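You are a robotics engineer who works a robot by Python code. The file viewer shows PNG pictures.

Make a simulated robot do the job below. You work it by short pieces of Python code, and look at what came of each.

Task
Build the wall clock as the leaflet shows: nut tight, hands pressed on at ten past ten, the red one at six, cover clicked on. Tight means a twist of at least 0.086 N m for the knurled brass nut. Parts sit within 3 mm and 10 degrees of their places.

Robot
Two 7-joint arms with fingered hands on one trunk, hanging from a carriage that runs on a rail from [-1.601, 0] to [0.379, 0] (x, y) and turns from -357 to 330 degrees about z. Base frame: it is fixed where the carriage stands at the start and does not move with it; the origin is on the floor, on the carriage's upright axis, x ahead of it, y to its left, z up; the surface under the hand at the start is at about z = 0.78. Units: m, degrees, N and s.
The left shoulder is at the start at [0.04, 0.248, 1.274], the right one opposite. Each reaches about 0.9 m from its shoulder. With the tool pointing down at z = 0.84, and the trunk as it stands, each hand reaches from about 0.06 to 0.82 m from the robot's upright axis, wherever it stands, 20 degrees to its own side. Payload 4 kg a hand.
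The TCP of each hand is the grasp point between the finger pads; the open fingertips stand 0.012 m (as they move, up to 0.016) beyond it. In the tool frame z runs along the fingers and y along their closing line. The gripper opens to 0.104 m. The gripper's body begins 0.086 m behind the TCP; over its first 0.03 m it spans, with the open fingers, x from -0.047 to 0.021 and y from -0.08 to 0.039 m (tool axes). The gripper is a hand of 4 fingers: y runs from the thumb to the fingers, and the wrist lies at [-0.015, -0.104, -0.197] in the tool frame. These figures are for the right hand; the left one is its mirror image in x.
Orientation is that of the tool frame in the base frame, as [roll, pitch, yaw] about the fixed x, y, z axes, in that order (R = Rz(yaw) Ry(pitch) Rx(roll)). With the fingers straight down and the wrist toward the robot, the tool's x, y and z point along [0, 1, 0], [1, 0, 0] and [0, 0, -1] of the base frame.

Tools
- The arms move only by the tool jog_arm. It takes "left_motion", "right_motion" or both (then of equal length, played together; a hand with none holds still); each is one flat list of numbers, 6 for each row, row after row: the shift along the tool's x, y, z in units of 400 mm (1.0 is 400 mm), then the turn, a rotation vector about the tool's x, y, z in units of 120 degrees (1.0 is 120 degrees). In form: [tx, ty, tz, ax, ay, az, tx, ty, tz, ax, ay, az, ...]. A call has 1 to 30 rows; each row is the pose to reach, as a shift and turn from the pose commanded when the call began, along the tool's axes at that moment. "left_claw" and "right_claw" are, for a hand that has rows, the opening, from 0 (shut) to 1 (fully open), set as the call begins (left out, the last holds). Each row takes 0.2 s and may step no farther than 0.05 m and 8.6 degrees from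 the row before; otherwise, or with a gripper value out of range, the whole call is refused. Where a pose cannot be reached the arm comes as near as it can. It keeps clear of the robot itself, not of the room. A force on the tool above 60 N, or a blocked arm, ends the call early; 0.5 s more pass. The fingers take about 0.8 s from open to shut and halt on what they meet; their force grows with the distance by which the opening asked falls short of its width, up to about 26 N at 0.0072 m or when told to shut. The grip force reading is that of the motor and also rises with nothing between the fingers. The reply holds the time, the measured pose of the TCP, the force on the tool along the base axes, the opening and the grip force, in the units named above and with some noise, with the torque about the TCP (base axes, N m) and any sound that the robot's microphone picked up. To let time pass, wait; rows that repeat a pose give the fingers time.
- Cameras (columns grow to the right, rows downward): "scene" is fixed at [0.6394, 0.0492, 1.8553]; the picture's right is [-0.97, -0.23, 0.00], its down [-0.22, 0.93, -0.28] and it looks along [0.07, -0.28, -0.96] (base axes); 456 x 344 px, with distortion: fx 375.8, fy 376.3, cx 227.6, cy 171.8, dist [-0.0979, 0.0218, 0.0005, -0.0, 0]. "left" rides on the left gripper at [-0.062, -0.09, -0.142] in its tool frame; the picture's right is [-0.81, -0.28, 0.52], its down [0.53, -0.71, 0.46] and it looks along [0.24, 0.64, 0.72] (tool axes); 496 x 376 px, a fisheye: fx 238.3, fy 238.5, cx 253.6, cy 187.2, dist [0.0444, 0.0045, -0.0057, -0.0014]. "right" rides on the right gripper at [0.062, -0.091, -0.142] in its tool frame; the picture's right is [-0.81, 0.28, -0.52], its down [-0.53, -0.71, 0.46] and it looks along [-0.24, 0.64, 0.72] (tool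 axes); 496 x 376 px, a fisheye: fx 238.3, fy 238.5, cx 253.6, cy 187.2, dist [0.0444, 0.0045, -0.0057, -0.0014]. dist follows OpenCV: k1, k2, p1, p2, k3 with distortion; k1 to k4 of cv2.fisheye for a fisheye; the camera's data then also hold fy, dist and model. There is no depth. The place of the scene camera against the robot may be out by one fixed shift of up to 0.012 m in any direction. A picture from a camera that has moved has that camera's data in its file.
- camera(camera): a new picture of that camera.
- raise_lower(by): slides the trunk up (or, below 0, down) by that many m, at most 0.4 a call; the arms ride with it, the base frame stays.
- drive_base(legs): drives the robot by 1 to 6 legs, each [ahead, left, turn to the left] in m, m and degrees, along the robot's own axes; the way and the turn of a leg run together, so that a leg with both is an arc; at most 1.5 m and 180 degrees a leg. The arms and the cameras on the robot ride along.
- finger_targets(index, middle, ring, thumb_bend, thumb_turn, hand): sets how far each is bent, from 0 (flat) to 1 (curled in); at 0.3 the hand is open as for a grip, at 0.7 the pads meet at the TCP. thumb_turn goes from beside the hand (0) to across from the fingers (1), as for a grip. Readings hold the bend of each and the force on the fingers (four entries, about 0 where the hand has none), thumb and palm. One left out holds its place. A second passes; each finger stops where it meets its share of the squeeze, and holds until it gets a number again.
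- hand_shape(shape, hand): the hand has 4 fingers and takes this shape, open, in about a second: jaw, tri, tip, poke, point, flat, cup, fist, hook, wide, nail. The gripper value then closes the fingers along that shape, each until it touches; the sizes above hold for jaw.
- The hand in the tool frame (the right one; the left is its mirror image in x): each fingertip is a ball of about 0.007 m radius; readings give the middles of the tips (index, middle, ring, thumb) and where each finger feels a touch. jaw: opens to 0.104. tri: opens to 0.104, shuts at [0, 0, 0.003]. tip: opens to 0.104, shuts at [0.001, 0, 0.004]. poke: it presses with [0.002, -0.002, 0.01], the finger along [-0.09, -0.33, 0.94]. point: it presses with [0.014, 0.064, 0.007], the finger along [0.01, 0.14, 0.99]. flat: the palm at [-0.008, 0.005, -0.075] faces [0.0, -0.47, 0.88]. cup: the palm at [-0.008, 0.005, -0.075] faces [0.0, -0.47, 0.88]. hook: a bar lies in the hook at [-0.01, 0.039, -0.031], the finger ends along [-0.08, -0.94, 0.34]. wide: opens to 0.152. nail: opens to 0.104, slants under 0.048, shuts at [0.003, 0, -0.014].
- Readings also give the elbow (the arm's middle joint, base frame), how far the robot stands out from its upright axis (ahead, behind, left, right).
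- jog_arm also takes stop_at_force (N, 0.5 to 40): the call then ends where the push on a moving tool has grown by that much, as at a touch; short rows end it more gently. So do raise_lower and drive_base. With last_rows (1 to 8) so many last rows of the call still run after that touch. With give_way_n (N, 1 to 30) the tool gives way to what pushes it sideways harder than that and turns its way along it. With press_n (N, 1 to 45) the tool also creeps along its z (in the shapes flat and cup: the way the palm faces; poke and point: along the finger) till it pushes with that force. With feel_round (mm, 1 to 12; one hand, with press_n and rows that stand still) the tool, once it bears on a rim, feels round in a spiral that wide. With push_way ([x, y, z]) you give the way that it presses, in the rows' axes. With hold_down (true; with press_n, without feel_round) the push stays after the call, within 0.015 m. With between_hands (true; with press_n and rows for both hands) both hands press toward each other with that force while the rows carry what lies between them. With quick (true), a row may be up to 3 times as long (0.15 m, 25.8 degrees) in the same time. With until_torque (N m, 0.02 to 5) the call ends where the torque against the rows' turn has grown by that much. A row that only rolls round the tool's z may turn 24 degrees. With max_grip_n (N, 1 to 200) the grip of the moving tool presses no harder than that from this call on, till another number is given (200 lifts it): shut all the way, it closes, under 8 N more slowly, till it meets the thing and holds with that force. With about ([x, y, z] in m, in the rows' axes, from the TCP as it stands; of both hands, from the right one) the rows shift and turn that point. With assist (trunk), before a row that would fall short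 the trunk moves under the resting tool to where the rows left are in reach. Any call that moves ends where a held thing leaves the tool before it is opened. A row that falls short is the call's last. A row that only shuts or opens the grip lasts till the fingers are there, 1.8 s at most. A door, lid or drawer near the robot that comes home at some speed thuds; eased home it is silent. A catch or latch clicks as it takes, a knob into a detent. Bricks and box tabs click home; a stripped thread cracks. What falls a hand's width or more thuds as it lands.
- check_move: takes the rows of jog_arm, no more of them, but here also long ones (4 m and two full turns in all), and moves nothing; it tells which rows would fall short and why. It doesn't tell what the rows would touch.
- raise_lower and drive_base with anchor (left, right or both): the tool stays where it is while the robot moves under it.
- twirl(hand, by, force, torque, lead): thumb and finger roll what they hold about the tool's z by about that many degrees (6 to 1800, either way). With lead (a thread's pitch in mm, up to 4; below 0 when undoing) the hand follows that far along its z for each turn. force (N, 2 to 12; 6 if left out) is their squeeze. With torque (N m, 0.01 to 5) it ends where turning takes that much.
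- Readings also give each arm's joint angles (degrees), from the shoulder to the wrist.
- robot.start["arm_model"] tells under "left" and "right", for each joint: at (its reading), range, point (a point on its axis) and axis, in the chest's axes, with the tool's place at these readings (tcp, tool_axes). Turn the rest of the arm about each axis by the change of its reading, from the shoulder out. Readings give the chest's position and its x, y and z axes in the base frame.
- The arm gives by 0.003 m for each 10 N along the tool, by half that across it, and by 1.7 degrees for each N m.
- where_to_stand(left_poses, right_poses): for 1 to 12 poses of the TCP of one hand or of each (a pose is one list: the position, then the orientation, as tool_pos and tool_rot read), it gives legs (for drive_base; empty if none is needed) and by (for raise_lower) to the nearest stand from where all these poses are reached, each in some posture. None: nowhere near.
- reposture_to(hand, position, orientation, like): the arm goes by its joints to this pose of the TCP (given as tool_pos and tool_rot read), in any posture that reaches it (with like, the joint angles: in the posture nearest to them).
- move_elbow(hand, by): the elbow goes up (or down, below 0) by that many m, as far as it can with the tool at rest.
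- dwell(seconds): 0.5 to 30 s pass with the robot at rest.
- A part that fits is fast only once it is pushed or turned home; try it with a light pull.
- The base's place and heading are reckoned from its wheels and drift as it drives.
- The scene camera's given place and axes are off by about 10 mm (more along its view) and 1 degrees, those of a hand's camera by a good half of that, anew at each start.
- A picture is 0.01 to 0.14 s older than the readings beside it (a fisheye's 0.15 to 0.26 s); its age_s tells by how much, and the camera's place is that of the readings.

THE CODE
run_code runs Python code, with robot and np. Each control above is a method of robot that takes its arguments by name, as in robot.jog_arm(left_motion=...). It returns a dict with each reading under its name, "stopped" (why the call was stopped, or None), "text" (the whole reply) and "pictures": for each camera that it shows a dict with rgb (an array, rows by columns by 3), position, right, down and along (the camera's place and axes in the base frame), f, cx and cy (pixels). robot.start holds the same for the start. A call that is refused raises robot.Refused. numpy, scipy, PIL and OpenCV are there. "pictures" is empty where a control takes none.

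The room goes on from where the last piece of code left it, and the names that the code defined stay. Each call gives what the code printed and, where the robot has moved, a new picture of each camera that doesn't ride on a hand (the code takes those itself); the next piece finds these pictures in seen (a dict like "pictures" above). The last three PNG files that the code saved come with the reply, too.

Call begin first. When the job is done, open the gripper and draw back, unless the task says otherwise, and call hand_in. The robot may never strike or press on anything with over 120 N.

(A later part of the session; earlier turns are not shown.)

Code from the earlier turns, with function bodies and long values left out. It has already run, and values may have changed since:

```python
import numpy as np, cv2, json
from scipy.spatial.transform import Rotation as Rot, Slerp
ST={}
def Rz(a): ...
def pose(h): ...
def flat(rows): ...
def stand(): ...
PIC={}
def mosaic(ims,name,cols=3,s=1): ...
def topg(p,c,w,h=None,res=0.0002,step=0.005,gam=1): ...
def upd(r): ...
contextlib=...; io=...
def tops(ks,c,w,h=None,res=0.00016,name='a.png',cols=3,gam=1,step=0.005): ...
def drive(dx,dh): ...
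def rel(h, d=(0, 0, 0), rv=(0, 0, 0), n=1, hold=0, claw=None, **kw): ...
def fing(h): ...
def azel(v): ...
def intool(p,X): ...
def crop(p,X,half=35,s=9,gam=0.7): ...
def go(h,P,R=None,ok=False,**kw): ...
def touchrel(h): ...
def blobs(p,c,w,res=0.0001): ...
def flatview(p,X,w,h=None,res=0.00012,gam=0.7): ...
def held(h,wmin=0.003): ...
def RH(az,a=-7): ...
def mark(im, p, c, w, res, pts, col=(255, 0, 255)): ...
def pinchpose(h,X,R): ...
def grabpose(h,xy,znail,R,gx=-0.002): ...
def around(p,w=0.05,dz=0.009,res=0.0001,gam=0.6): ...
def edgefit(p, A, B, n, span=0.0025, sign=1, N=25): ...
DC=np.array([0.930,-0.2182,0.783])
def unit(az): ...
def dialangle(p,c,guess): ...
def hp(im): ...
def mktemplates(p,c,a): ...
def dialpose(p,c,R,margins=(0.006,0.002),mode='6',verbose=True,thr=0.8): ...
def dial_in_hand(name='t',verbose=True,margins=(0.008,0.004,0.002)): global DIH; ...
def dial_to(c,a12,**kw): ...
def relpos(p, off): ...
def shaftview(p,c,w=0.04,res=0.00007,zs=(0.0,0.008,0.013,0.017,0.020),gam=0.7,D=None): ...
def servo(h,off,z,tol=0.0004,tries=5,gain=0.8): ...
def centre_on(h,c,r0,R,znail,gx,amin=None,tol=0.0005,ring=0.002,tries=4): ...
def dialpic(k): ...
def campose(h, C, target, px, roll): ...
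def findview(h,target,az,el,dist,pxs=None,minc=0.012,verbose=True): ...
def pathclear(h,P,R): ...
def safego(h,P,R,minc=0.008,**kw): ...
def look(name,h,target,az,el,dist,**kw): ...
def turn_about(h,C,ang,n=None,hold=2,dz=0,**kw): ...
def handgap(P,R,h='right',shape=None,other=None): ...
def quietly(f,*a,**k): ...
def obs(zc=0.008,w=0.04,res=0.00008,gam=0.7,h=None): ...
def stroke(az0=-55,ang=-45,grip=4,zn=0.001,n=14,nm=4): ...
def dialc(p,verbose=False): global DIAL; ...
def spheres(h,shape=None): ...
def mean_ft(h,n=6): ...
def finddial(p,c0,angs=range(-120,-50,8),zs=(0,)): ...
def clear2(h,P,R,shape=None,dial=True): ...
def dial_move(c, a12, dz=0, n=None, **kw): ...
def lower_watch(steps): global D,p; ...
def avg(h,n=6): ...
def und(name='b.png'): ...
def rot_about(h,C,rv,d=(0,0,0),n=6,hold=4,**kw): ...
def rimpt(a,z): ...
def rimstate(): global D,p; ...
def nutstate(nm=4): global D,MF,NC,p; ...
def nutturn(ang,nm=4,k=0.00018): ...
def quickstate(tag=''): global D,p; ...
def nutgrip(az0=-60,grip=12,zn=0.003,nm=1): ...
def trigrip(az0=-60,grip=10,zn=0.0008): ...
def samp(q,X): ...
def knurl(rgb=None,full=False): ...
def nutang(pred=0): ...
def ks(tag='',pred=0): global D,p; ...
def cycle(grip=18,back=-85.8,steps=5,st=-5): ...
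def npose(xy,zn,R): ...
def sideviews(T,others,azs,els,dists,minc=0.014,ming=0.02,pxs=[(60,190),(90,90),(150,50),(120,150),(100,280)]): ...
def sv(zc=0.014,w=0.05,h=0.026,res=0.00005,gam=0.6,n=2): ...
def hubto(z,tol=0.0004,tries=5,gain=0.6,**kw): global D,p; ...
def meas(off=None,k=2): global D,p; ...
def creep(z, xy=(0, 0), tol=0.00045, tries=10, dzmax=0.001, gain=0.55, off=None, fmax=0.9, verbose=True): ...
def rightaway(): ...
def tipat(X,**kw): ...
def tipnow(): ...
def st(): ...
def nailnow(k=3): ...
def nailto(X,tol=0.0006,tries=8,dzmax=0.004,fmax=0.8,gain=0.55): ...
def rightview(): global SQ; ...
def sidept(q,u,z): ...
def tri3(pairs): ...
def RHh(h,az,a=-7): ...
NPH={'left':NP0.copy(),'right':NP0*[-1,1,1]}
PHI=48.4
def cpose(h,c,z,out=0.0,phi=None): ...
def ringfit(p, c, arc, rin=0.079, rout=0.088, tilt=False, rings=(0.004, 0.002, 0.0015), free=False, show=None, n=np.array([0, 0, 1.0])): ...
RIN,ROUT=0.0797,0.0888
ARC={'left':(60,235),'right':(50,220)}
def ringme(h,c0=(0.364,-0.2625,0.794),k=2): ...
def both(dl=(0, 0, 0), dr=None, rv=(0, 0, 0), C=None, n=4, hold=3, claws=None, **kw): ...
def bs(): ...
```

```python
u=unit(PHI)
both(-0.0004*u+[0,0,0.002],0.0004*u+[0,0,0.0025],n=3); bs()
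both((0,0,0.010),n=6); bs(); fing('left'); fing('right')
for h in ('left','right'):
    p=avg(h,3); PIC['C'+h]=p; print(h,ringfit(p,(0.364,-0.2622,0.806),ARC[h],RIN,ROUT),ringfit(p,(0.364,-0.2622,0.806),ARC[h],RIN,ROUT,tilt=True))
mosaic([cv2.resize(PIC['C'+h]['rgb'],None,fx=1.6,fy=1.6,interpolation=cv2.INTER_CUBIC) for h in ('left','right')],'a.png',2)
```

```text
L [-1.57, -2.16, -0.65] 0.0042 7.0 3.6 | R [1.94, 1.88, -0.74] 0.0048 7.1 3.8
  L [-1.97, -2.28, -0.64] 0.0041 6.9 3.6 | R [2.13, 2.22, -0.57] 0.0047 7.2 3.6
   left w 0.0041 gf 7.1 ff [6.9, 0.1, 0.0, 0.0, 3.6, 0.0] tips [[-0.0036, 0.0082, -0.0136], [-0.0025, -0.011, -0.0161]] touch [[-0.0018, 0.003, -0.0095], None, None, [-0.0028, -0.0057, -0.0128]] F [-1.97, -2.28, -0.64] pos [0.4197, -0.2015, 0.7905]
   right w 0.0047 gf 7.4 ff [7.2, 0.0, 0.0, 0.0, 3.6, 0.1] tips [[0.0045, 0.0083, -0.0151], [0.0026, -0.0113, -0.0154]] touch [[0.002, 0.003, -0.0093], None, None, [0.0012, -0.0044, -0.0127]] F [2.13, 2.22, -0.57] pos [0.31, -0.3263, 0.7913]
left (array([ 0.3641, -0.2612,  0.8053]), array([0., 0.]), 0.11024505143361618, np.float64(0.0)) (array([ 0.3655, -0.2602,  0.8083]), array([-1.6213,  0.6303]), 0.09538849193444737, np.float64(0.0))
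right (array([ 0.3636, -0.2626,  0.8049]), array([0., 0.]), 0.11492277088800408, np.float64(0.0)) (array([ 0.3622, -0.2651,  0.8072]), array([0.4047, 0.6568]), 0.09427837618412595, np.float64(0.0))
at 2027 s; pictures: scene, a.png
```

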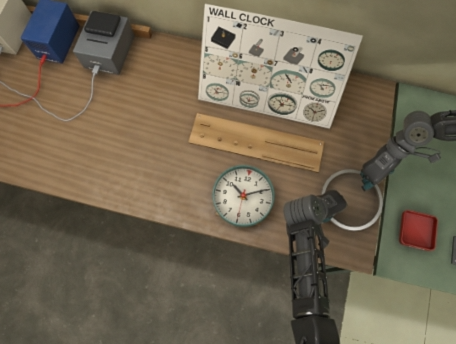

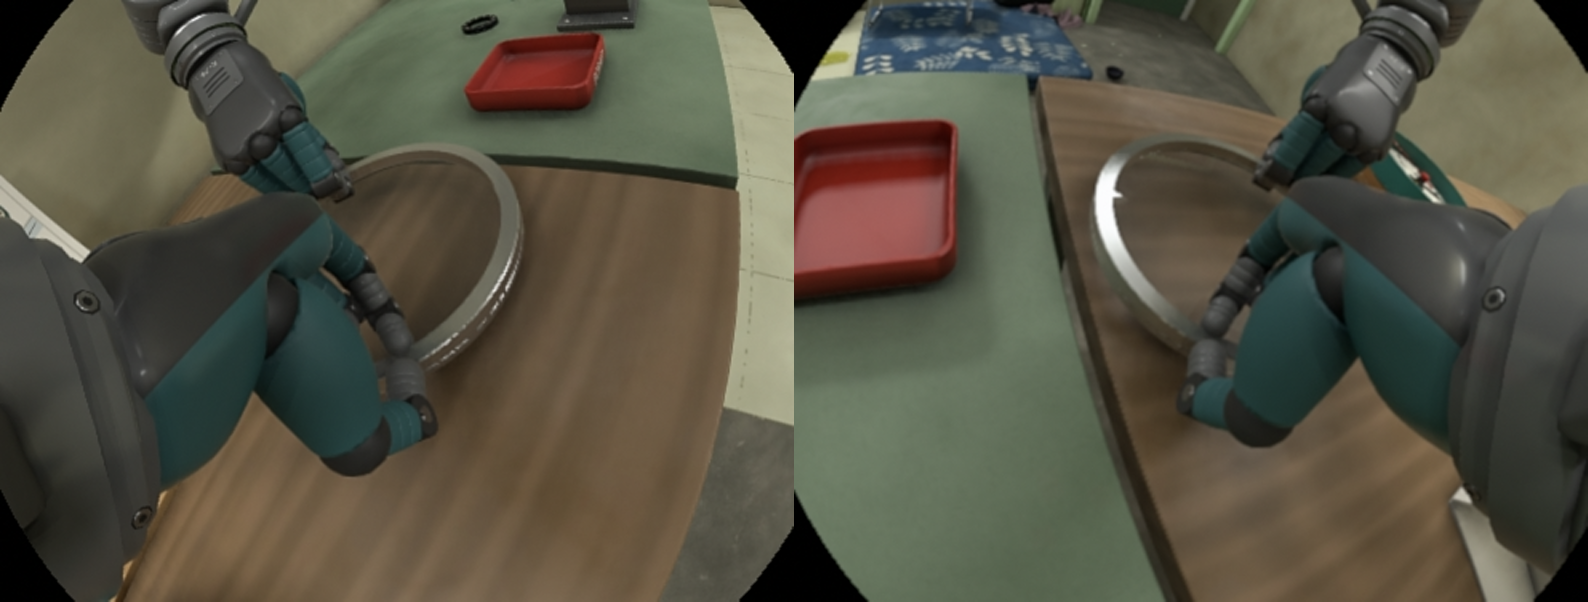

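```python
both(-0.0007*u+[0,0,0.002],0.0007*u+[0,0,0.002],n=3); bs()
both((0,0,0.066),n=16); bs(); assert ST['left_grip_width']>0.002 and ST['right_grip_width']>0.002
print(ST['left_tool_pos'],ST['right_tool_pos'])
drive(0,11.85); bs(); assert ST['left_grip_width']>0.002 and ST['right_grip_width']>0.002
drive(0.321-stand()[0],0); upd(robot.dwell(seconds=0.6)); bs()
for h in ('left','right'): PIC['C'+h]=avg(h,3)
mosaic([cv2.resize(PIC['C'+h]['rgb'],None,fx=1.6,fy=1.6,interpolation=cv2.INTER_CUBIC) for h in ('left','right')],'a.png',2)
```

```text
L [-0.67, -1.03, -0.46] 0.0038 6.0 4.4 | R [0.79, 1.44, -0.85] 0.0047 6.4 4.4
  L [-1.88, -1.66, -0.25] 0.0034 7.0 4.2 | R [1.85, 1.92, -0.44] 0.0044 6.7 3.9
[0.4203, -0.2013, 0.8601] [0.3104, -0.3245, 0.8592]
None [0.0659, 0.0012, -29.5] [0.0638, 0.0004, 1.3744] [0.4545, -0.1224, 0.8601] [0.3727, -0.266, 0.8595] [0.3986, 0.2662, 1.111] [0.0464, -0.4892, 1.1807]
  L [-0.7, -2.6, -0.8] 0.0034 6.7 4.4 | R [0.2, 2.1, -0.4] 0.0044 6.3 3.8
None [0.3231, 0.0034, -29.5] [0.3229, -0.0002, 1.3745] [0.7127, -0.1247, 0.8597] [0.6328, -0.2674, 0.8591] [0.6579, 0.2631, 1.1108] [0.309, -0.4882, 1.1846]
  L [-0.7, -0.85, -0.49] 0.0033 6.1 5.1 | R [0.59, 0.94, -0.55] 0.0045 5.6 4.6
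at 2036 s; pictures: scene, a.png
```

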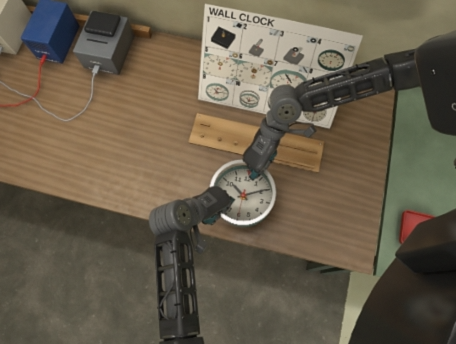

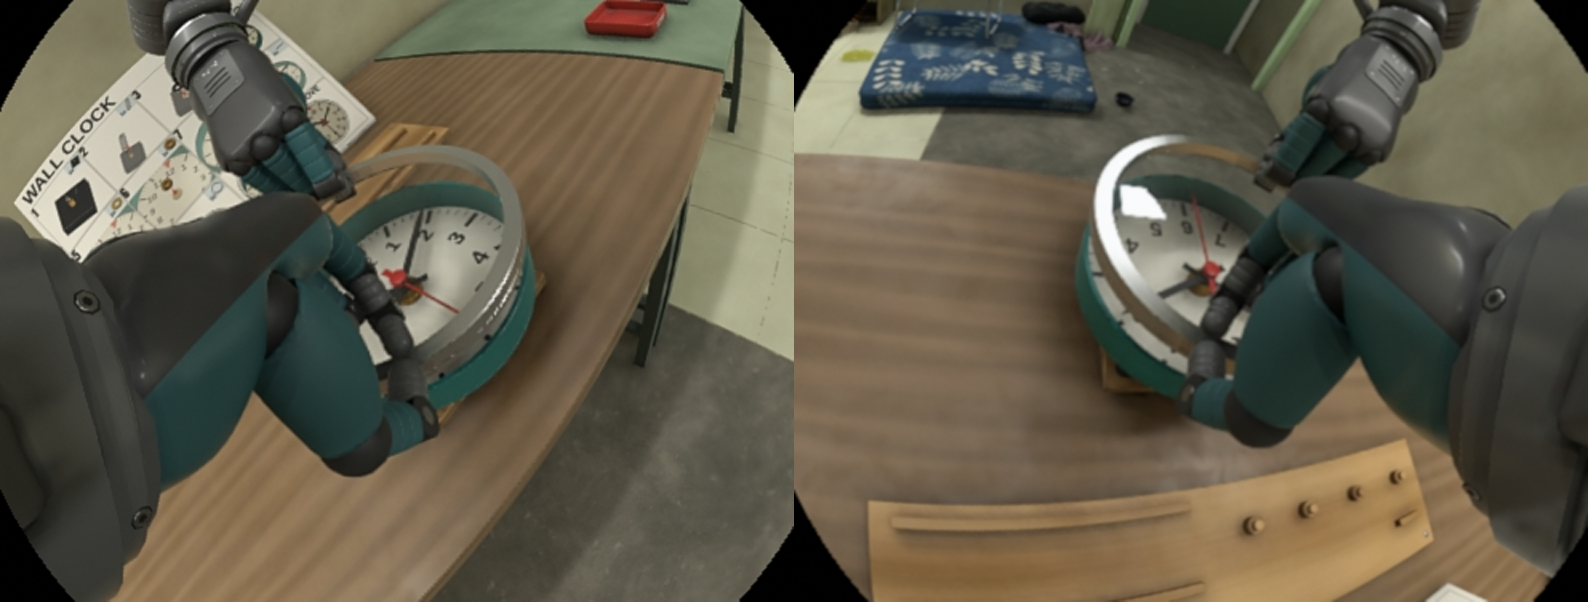

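```python
ARC={'left':(72,247),'right':(62,232)}
def covstate(verbose=True,k=2):
    global DC
    out={}
    for h in ('left','right'):
        p=avg(h,k); PIC['C'+h]=p; n=p['tool'][0]+p['tool'][1]@NPH[h]
        out[h]=[p,n]
    mid=0.5*(out['left'][1]+out['right'][1])+[0,0,0.0063]
    for h in ('left','right'):
        p,n=out[h]; c,_,e,_=ringfit(p,mid,ARC[h],RIN,ROUT,rings=(0.003,0.002,0.0015))
        with contextlib.redirect_stdout(io.StringIO()) as s: Dd=dialpose(p,DC,Rz(DA),margins=(0.006,0.003,0.002),mode='4',thr=0.75)
        if verbose: print(h,'ring',c,'e %.2f'%e,'nail-ring r %.4f z %.4f'%(np.hypot(*(n-c)[:2]),(n-c)[2]),'|',s.getvalue().strip().split('normal')[0])
        out[h]+=[c,Dd]
        if Dd is not None: print('    ring-dial (mm)',((c-Dd[0])*1000).round(1),'mid-dial',((mid-Dd[0])*1000).round(1))
    return out,mid
DC=np.array([0.6685,-0.195,0.8124]); DA=-90.7
o,mid=covstate(); print(mid)
tops(['Cleft','Cright'],DC+[0,0,0.025],0.22,0.22,res=0.00028,cols=2,step=0.01)
```

```text
left ring [ 0.6744 -0.1918  0.8737] e 0.22 nail-ring r 0.0794 z -0.0067 | dial n 6 rms 0.08 c [ 0.6694 -0.1943  0.8128] az12 -90.8 
    ring-dial (mm) [ 5.   2.4 60.9] mid-dial [ 2.6  0.4 60.5]
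right ring [ 0.6722 -0.1924  0.8714] e 0.07 nail-ring r 0.0839 z -0.0043 | dial: only 3
[ 0.672  -0.1939  0.8734]
at 2036 s; pictures: a.png
```

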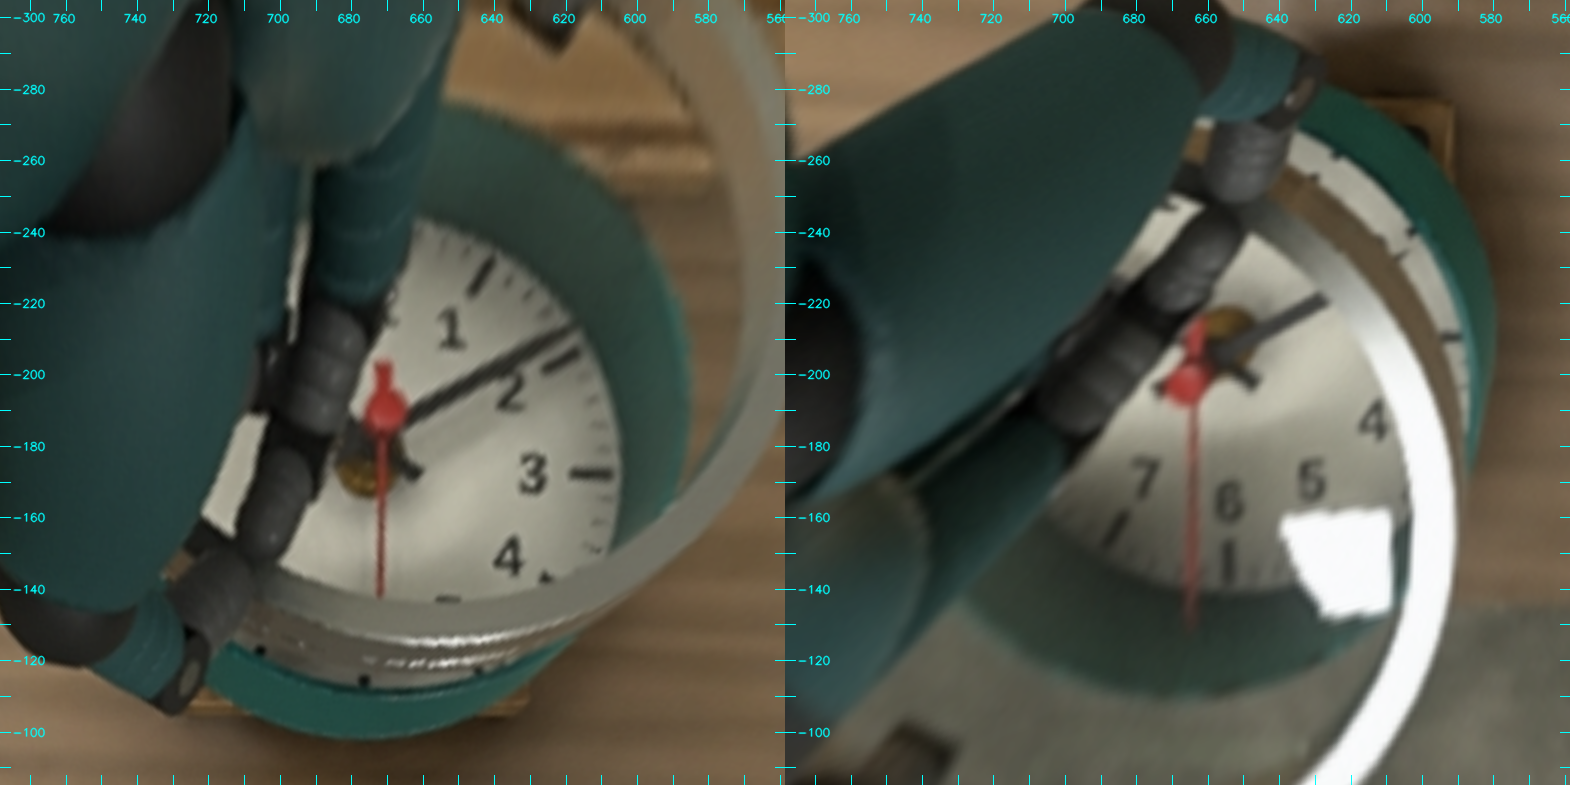

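```python
def ringov(p,c,res=0.00024,w=0.2,gam=0.7,rs=None):
    im=topg(p,c,w,w,res=res,step=0.01,gam=gam).copy(); h_=im.shape[0]
    for r0 in rs or (RIN,ROUT):
        for a in np.radians(np.arange(0,360,5)): cv2.circle(im,(int(round(16*(h_/2-0.5+r0/res*np.cos(a)))),int(round(16*(h_/2-0.5+r0/res*np.sin(a))))),20,(255,0,255),-1,cv2.LINE_AA,4)
    return im
mosaic([ringov(PIC['C'+h],mid) for h in ('left','right')],'a.png',2)
```

```text
at 2036 s; pictures: a.png
```

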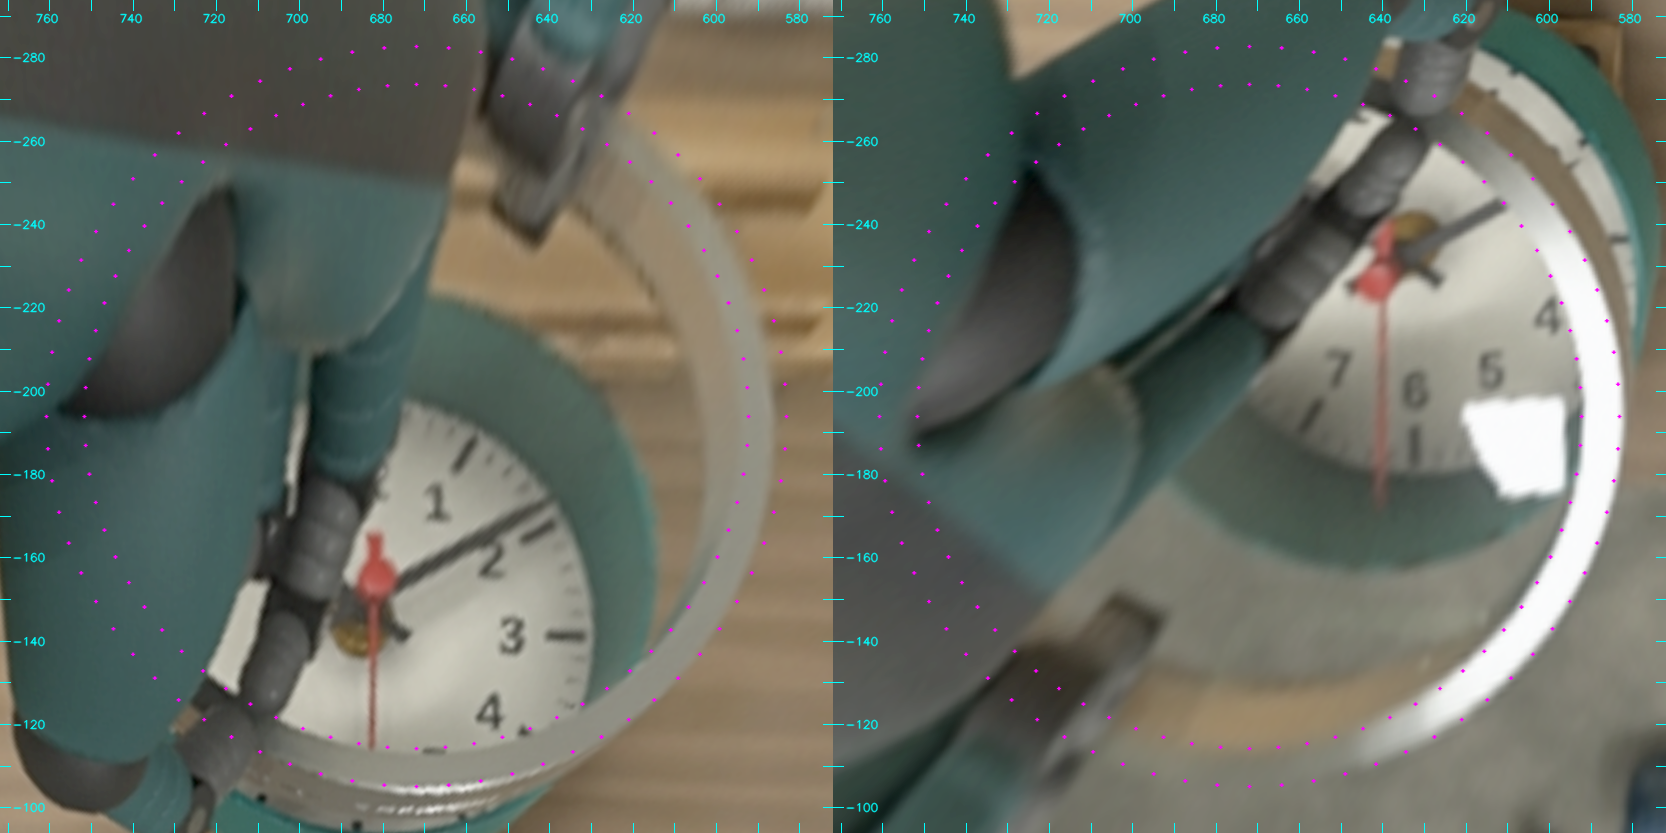

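```python
def midnow(k=3):
    M=[]
    for i in range(k):
        upd(robot.dwell(seconds=0.5)); M.append([pose(h)[0]+pose(h)[1]@NPH[h] for h in ('left','right')])
    M=np.mean(M,0); return M.mean(0)+[0,0,0.0063]+0.0006*unit(150),M
both((-0.0028,-0.0011,-0.018),n=8); m,M=midnow(); print(m,M); bs()
o,mid=covstate(); print(mid)
mosaic([cv2.resize(PIC['C'+h]['rgb'][60:300,(190 if h=='left' else 150):(370 if h=='left' else 330)],None,fx=4,fy=4,interpolation=cv2.INTER_CUBIC) for h in ('left','right')],'a.png',2)
tops(['Cleft','Cright'],DC+[0,0,0.022],0.03,0.03,res=0.00005,cols=2,step=0.002,name='b.png',gam=0.7)
```

```text
[ 0.668  -0.1968  0.8552] [[ 0.7092 -0.1256  0.8493]
 [ 0.6278 -0.2687  0.8485]]
  L [-0.66, -0.68, -0.33] 0.0043 5.1 4.6 | R [0.79, 0.73, -0.3] 0.0045 5.5 4.8
left ring [ 0.6719 -0.1939  0.8559] e 0.28 nail-ring r 0.0784 z -0.0069 | dial n 7 rms 0.12 c [ 0.6677 -0.1955  0.8113] az12 -90.8 
    ring-dial (mm) [ 4.2  1.6 44.6] mid-dial [ 1.1 -1.2 44. ]
right ring [ 0.67   -0.1941  0.8516] e 0.05 nail-ring r 0.0853 z -0.0027 | dial n 5 rms 0.08 c [ 0.6678 -0.1948  0.8125] az12 -90.8 
    ring-dial (mm) [ 2.2  0.8 39. ] mid-dial [ 1.1 -1.9 42.7]
[ 0.6688 -0.1967  0.8552]
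at 2040 s; pictures: scene, a.png, b.png
```

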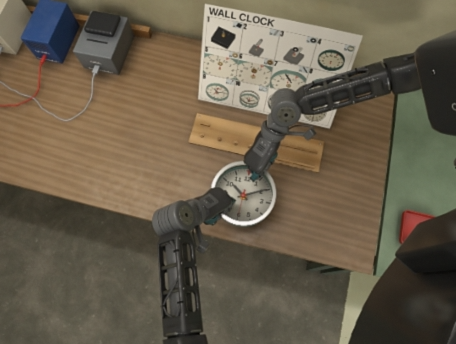

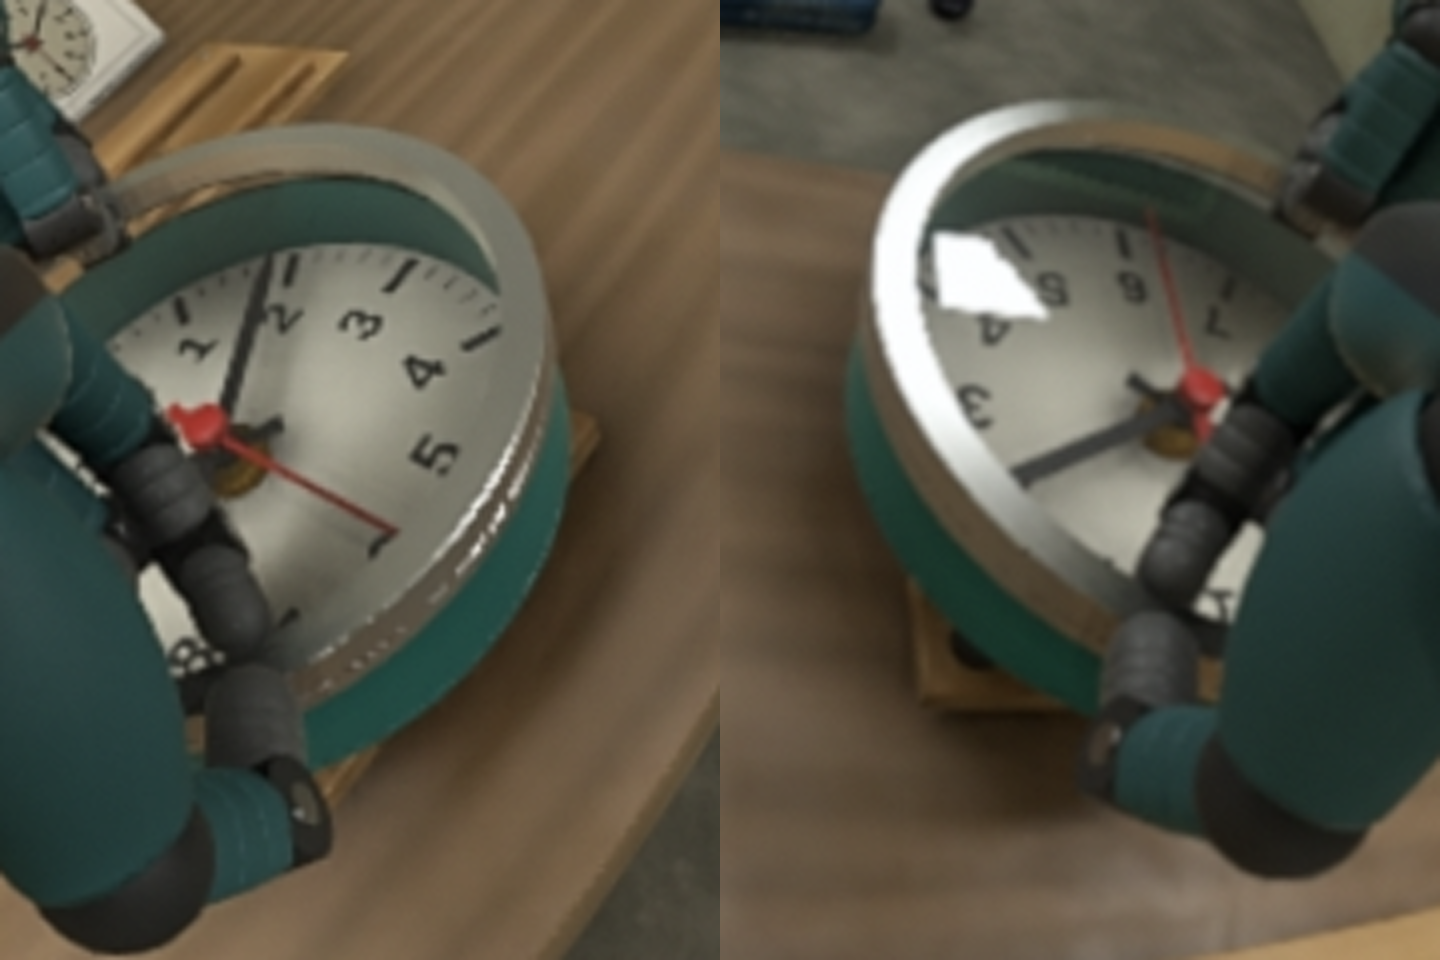

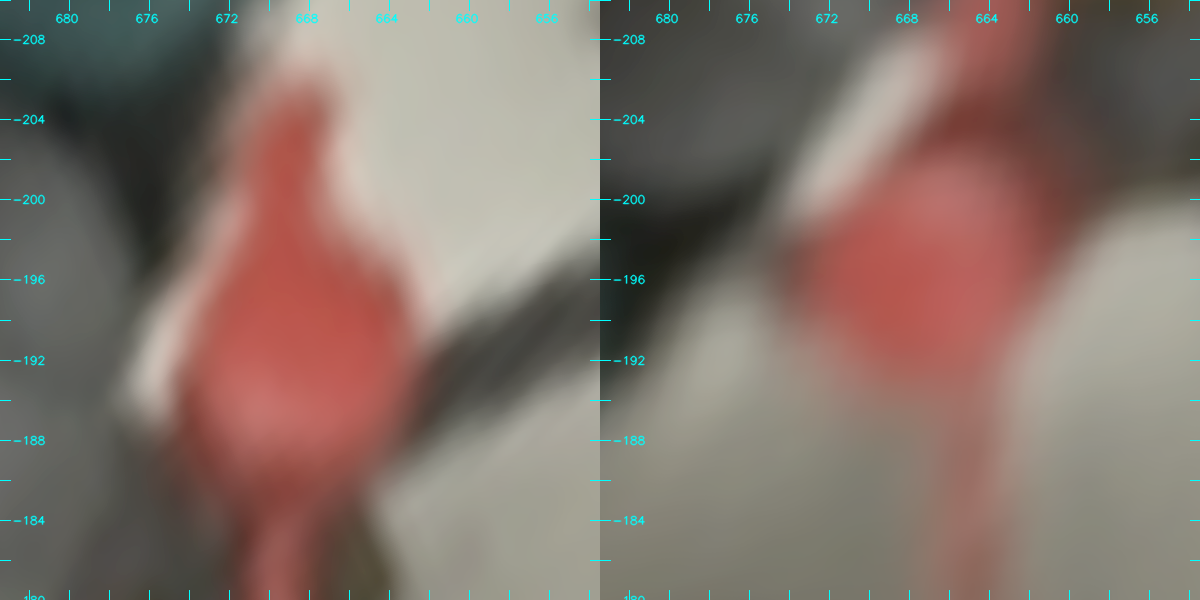

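```python
import inspect
bs()
print(midnow())
```

```text
  L [-0.66, -0.68, -0.33] 0.0043 5.1 4.6 | R [0.79, 0.73, -0.3] 0.0045 5.5 4.8
(array([ 0.6679, -0.1969,  0.8552]), array([[ 0.709 , -0.1257,  0.8492],
       [ 0.6278, -0.2688,  0.8485]]))
at 2041 s; pictures: scene
```

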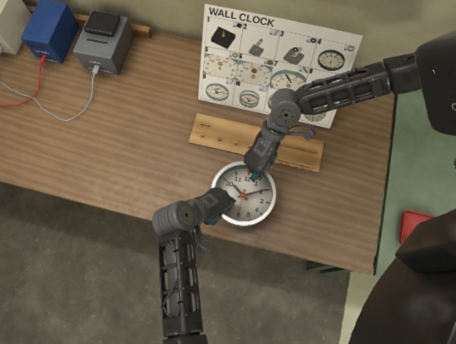

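```python
out,mid=covstate()
print(mid,DC,DA)
from PIL import Image
Image.fromarray(np.hstack([PIC['Cleft']['rgb'],PIC['Cright']['rgb']])).resize((1984,752),Image.LANCZOS).save('a.png')
```

```text
left ring [ 0.6724 -0.1933  0.8564] e 0.26 nail-ring r 0.0776 z -0.0073 | dial n 7 rms 0.12 c [ 0.6677 -0.1955  0.8113] az12 -90.8 
    ring-dial (mm) [ 4.7  2.2 45.1] mid-dial [ 1.1 -1.3 44. ]
right ring [ 0.6702 -0.1931  0.8505] e 0.06 nail-ring r 0.0863 z -0.0017 | dial n 5 rms 0.07 c [ 0.6681 -0.1948  0.8122] az12 -90.6 
    ring-dial (mm) [ 2.1  1.7 38.3] mid-dial [ 0.7 -2.  43. ]
[ 0.6688 -0.1968  0.8552] [ 0.6685 -0.195   0.8124] -90.7
at 2041 s; pictures: a.png
```

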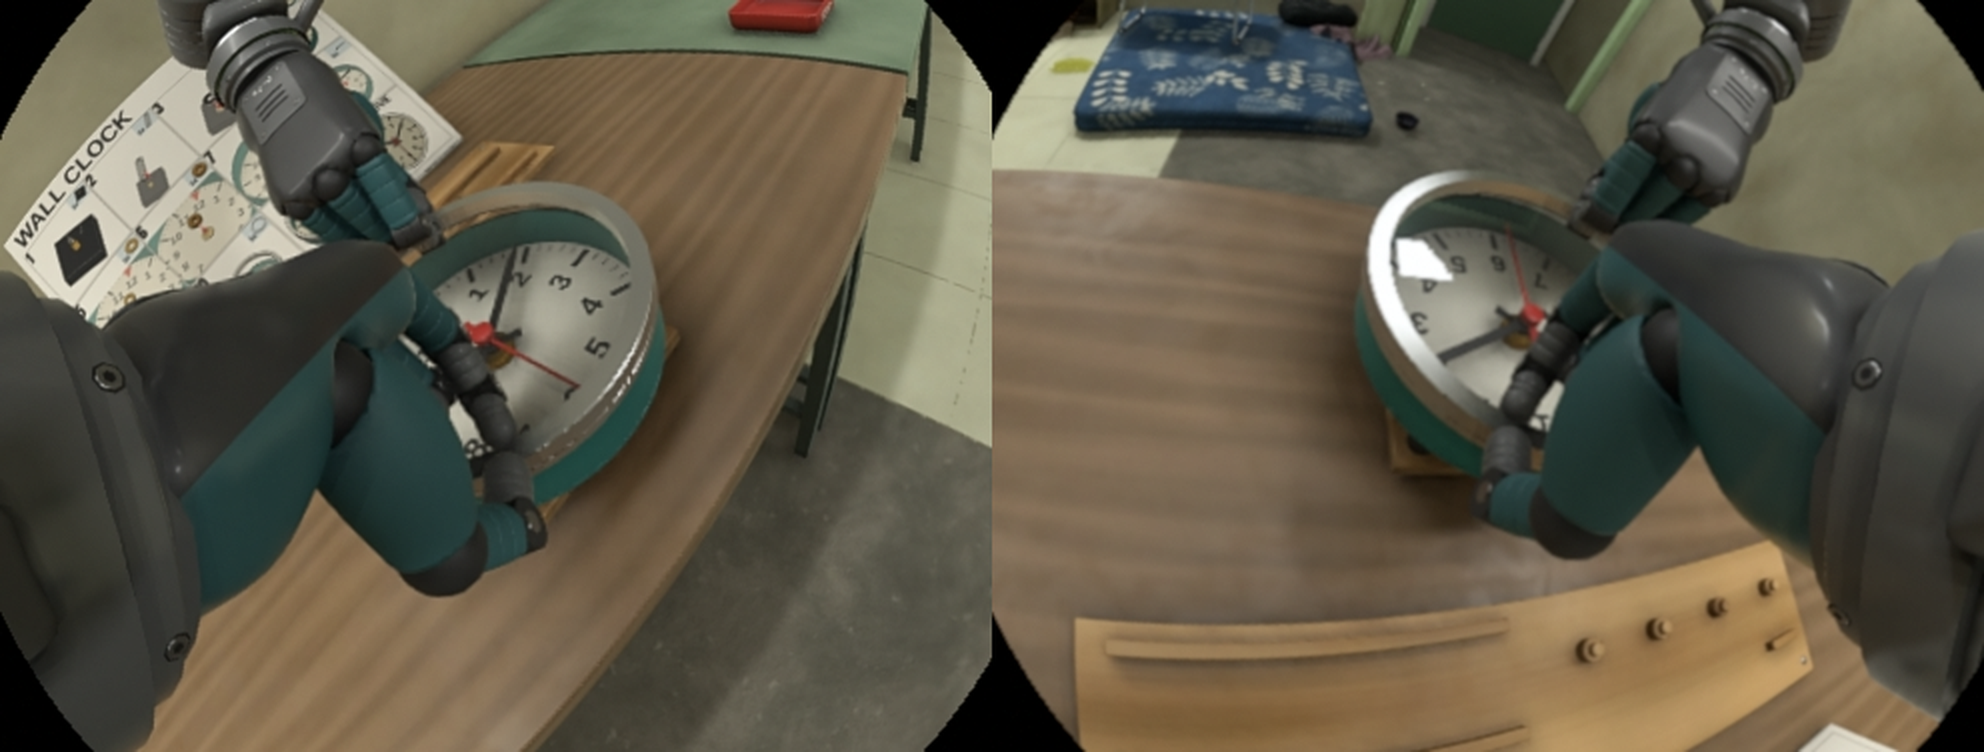

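```python
both((-0.0004,0.0016,0),n=3,hold=4); bs(); print(midnow(2)[0])
for i in range(6):
    both((0,0,-0.001),n=2,hold=4); bs(); m,M=midnow(1); print(m,M[:,2])
    fz=[ST[h+'_contact_force'][2] for h in ('left','right')]
    if max(fz)>1.0: break
```

```text
L [-0.99, -1.29, -0.33] 0.0018 6.3 4.8 | R [0.82, 1.17, -0.53] 0.0042 3.2 1.6
[ 0.6675 -0.1954  0.8553]
  L [-0.43, -0.28, -0.33] 0.001 6.3 6.1 | R [0.4, 0.06, -0.31] 0.0039 2.5 2.3
[ 0.6681 -0.1942  0.8542] [0.848  0.8478]
  L [-0.98, -1.25, -0.21] 0.001 6.8 5.4 | R [1.0, 1.02, -0.56] 0.0028 3.6 2.4
[ 0.6672 -0.1941  0.853 ] [0.8473 0.8462]
  L [-0.5, -0.08, -0.21] 0.001 6.2 5.9 | R [0.12, 0.65, -0.54] 0.0024 3.4 3.2
[ 0.6675 -0.1946  0.8519] [0.8458 0.8455]
  L [-0.98, -1.08, -0.31] 0.0009 6.7 5.3 | R [1.11, 0.61, -0.21] 0.0023 4.1 2.8
[ 0.668  -0.1939  0.8517] [0.8454 0.8454]
  L [-1.78, -2.13, -0.25] 0.0009 7.9 5.2 | R [1.48, 2.11, 0.13] 0.0031 7.5 4.7
[ 0.6672 -0.1938  0.8509] [0.846  0.8433]
  L [-1.51, -1.36, -0.5] 0.0009 7.8 5.4 | R [1.44, 1.6, 0.15] 0.0032 7.4 5.1
[ 0.6675 -0.1943  0.85  ] [0.8446 0.8429]
at 2055 s; pictures: scene
```

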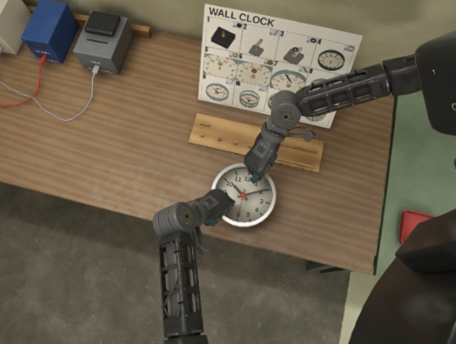

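```python
out,mid=covstate()
print(ST['text'])
Image.fromarray(np.hstack([PIC['Cleft']['rgb'],PIC['Cright']['rgb']])).resize((1984,752),Image.LANCZOS).save('a.png')
mosaic([crop(PIC['C'+h],out[h][1],half=60,s=7) for h in ('left','right')]+[crop(PIC['C'+h],out[o][1],half=60,s=7) for h,o in (('left','right'),('right','left'))],'b.png',cols=2)
```

```text
left ring [ 0.6688 -0.1935  0.848 ] e 0.20 nail-ring r 0.0810 z -0.0032 | dial n 7 rms 0.13 c [ 0.6678 -0.1948  0.8131] az12 -91.1 
    ring-dial (mm) [ 1.   1.3 34.9] mid-dial [ 0.5  0.5 36.9]
right ring [ 0.6688 -0.196   0.8485] e 0.06 nail-ring r 0.0808 z -0.0058 | dial n 8 rms 0.19 c [ 0.6697 -0.1936  0.8123] az12 -90.6 
    ring-dial (mm) [-0.9 -2.4 36.2] mid-dial [-1.4 -0.7 37.8]
t: 2054.9
left_tool_pos: [0.7102, -0.1244, 0.8368]
left_tool_rot: [-179.9, 7.1, -29.6]
left_contact_force: [-2.0, -0.7, -0.4]
left_mean force: [-1.68, -1.98, -0.1]
left_ft_torque: [0.04, -0.05, -0.01]
left_grip_width: 0.0009
left_finger_force: 6.5
left_shape: nail
left_bend: [0.75, 1.0, 1.0, 0.5, 1.0]
left_finger forces: [7.4, 0.1, 0.1, 0.1, 5.2, 0.1]
left_fingertips: [[-0.0029, 0.0064, -0.0131], [0.0074, -0.0028, -0.0588], [0.0252, -0.0044, -0.0651], [-0.0015, -0.0123, -0.0144]]
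left_touch: [[0.0002, 0.0019, -0.0065], -, -, [-0.0039, -0.0069, -0.0079]]
left_joint angles: [19.7, 29.5, -47.4, 87.8, 70.2, -65.9, -59.4]
left_elbow: [0.6514, 0.2583, 1.1046]
right_tool_pos: [0.6291, -0.2667, 0.8351]
right_tool_rot: [-179.8, -7.0, 150.8]
right_contact_force: [2.1, 2.1, -0.1]
right_mean force: [1.45, 1.94, 0.37]
right_ft_torque: [-0.02, 0.04, -0.05]
right_grip_width: 0.0032
right_finger_force: 6.9
right_shape: nail
right_bend: [0.75, 1.0, 1.0, 0.5, 1.0]
right_finger forces: [7.3, 0.1, 0.0, 0.0, 5.1, 0.1]
right_fingertips: [[0.004, 0.0069, -0.0136], [-0.008, -0.0024, -0.0572], [-0.0254, -0.0045, -0.0647], [0.0028, -0.0108, -0.0149]]
right_touch: [[0.0063, 0.0035, -0.0071], -, -, [-0.001, -0.0062, -0.0076]]
right_joint angles: [40.3, 38.4, -78.0, 87.8, 87.9, -48.2, -55.2]
right_elbow: [0.3059, -0.4799, 1.1707]
trunk travel left (down, up): [-0.497, 0.266]
robot x, y, heading: [0.3234, 0.0034, -29.5]
stands out: [0.495, 0.094, 0.472, 0.502]
chest position: [0.3234, -0.0004, 1.3745]
chest axes: [[0.8713, -0.4907, 0.0], [0.4907, 0.8713, 0.0], [0.0, 0.0, 1.0]]
at 2055 s; pictures: a.png, b.png
```

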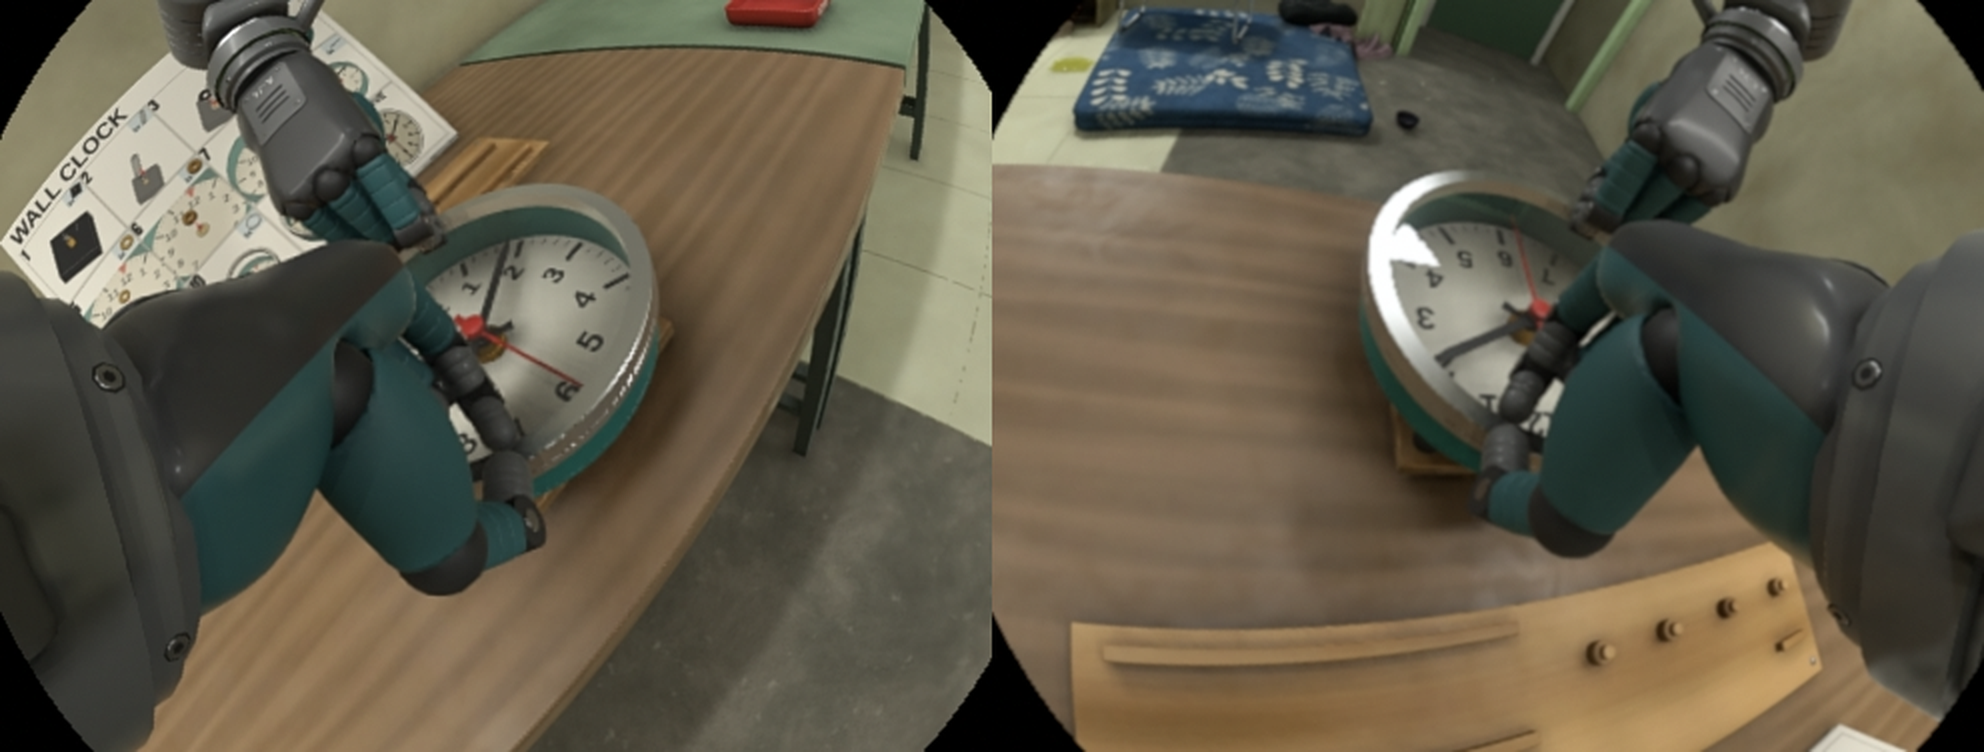

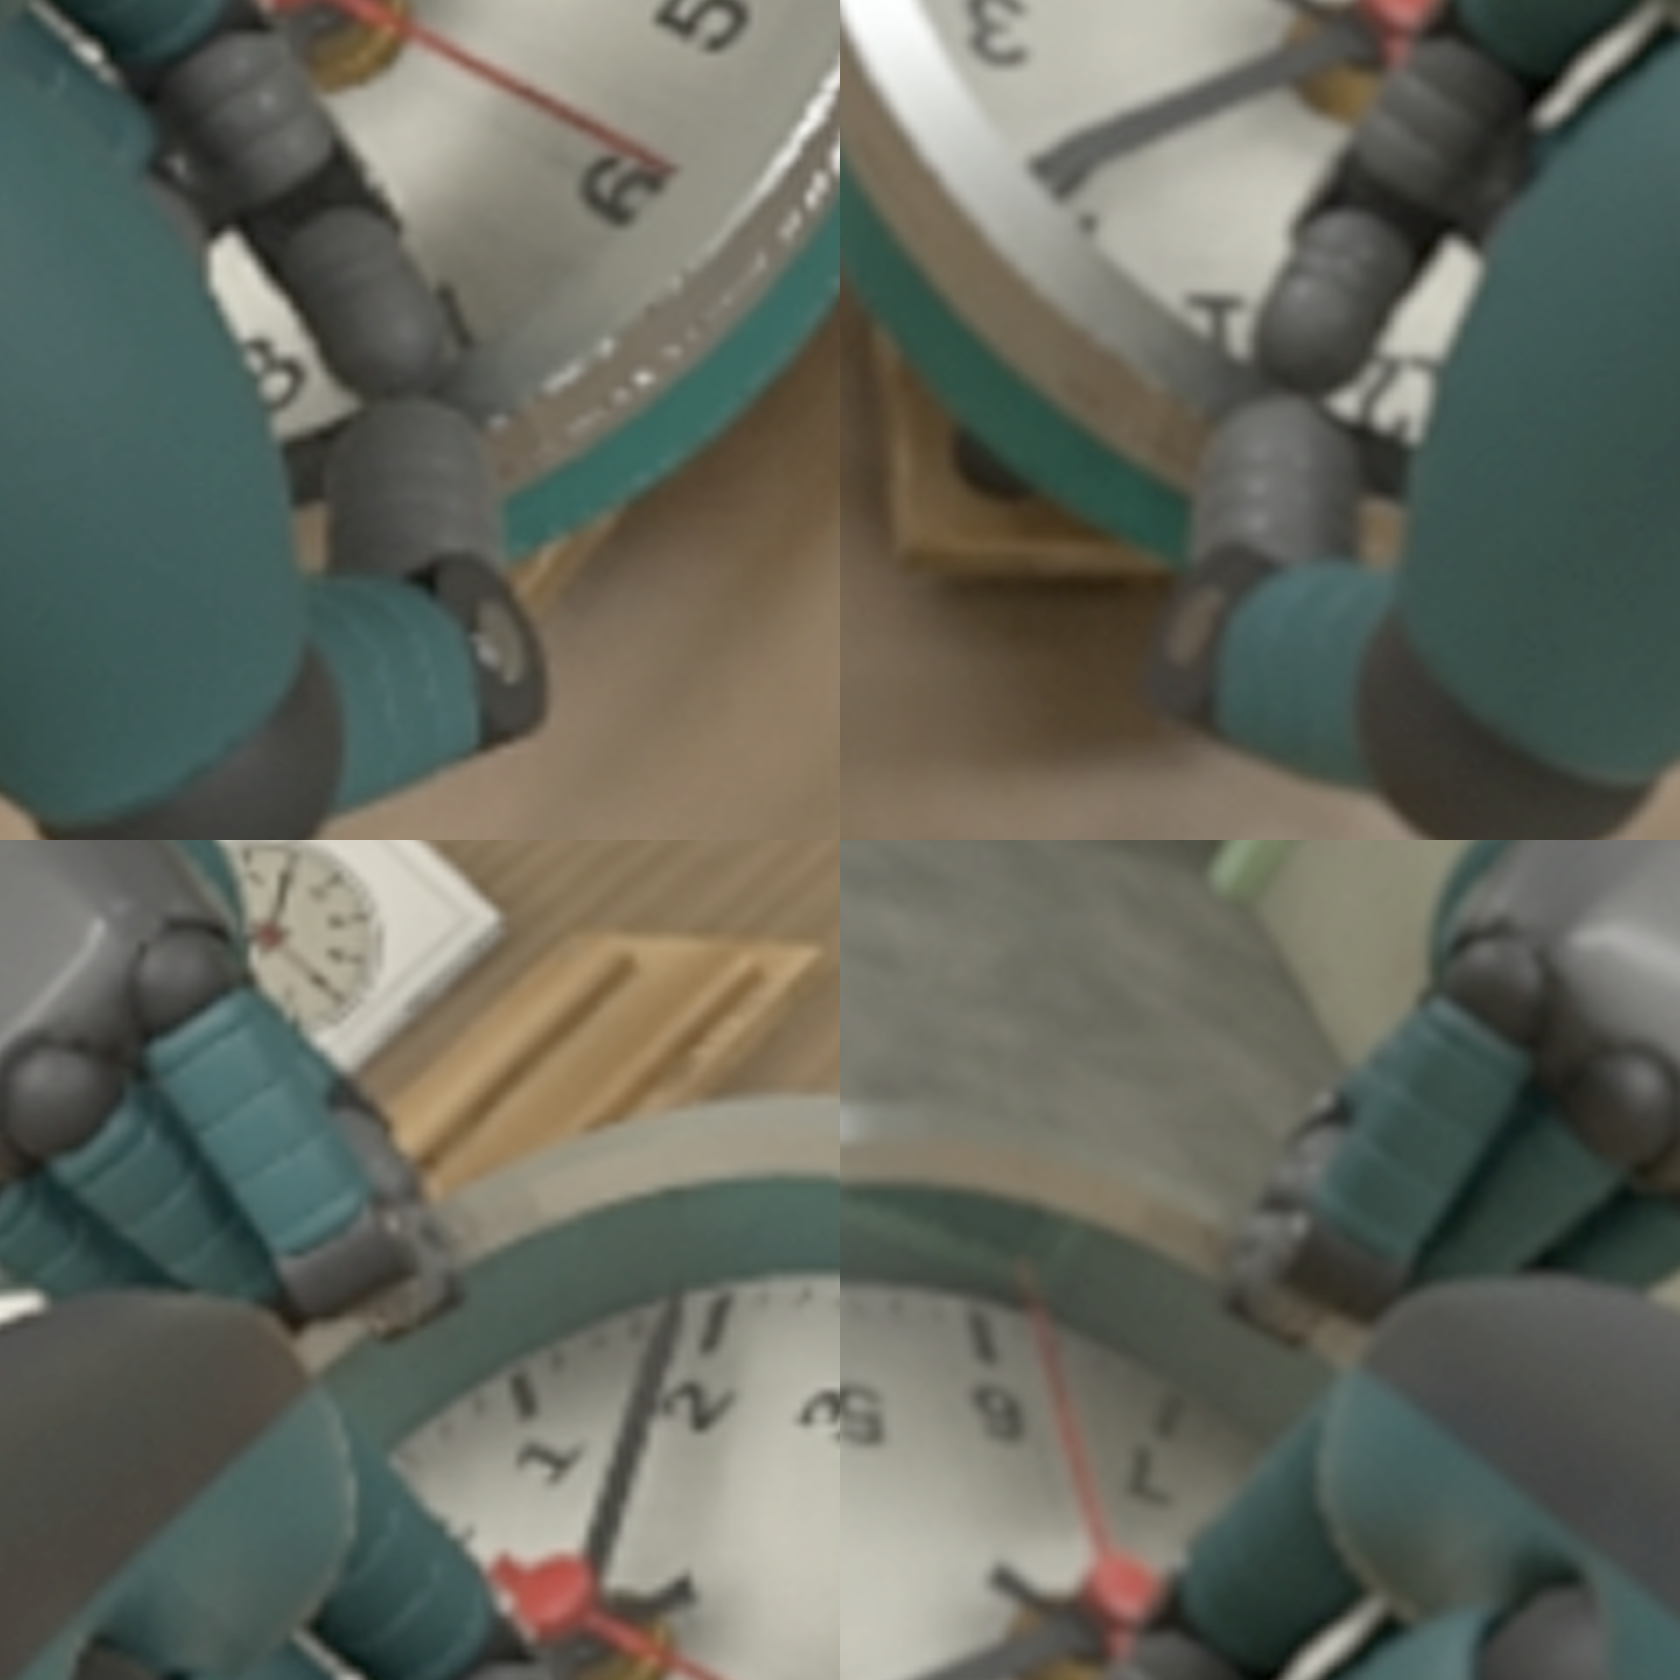

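```python
u=unit(60.5)
both(-0.0003*u+[0,0,-0.001],0.0003*u+[0,0,-0.001],n=2,hold=4); bs(); m,M=midnow(1); print(m,M[:,2])
for i in range(3):
    both((0,0,-0.001),n=2,hold=3); bs(); print([ (pose(h)[0]+pose(h)[1]@NPH[h]).round(4) for h in ('left','right')], ST['left_ft_torque'],ST['right_ft_torque'])
    fz=[ST[h+'_contact_force'][2] for h in ('left','right')]
    if max(fz)>3.0: break
out,mid=covstate()
Image.fromarray(np.hstack([PIC['Cleft']['rgb'],PIC['Cright']['rgb']])).resize((1984,752),Image.LANCZOS).save('a.png')
```

```text
>> [t=2056.2] heard: snap
  L [-0.99, -0.44, 2.85] 0.0012 8.0 7.2 | R [0.28, 0.76, 1.99] 0.0041 6.9 6.3
[ 0.6678 -0.1938  0.8491] [0.843  0.8427]
  L [-2.33, 0.31, 4.61] 0.0016 8.7 8.4 | R [-0.21, 0.55, 3.07] 0.0039 6.9 6.5
[array([ 0.7088, -0.1223,  0.8426]), array([ 0.6276, -0.2673,  0.8431])] [0.02, -0.01, -0.07] [0.0, 0.02, -0.05]
left ring [ 0.6691 -0.1935  0.8465] e 0.15 nail-ring r 0.0812 z -0.0039 | dial n 7 rms 0.09 c [ 0.6683 -0.1947  0.8116] az12 -90.9 
    ring-dial (mm) [ 0.9  1.1 34.9] mid-dial [ 0.5 -0.1 37.5]
right ring [ 0.6691 -0.1969  0.8489] e 0.07 nail-ring r 0.0807 z -0.0060 | dial n 7 rms 0.08 c [ 0.6699 -0.1941  0.8124] az12 -90.6 
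    ring-dial (mm) [-0.8 -2.7 36.5] mid-dial [-1.  -0.6 36.6]
at 2058 s; pictures: scene, a.png
```

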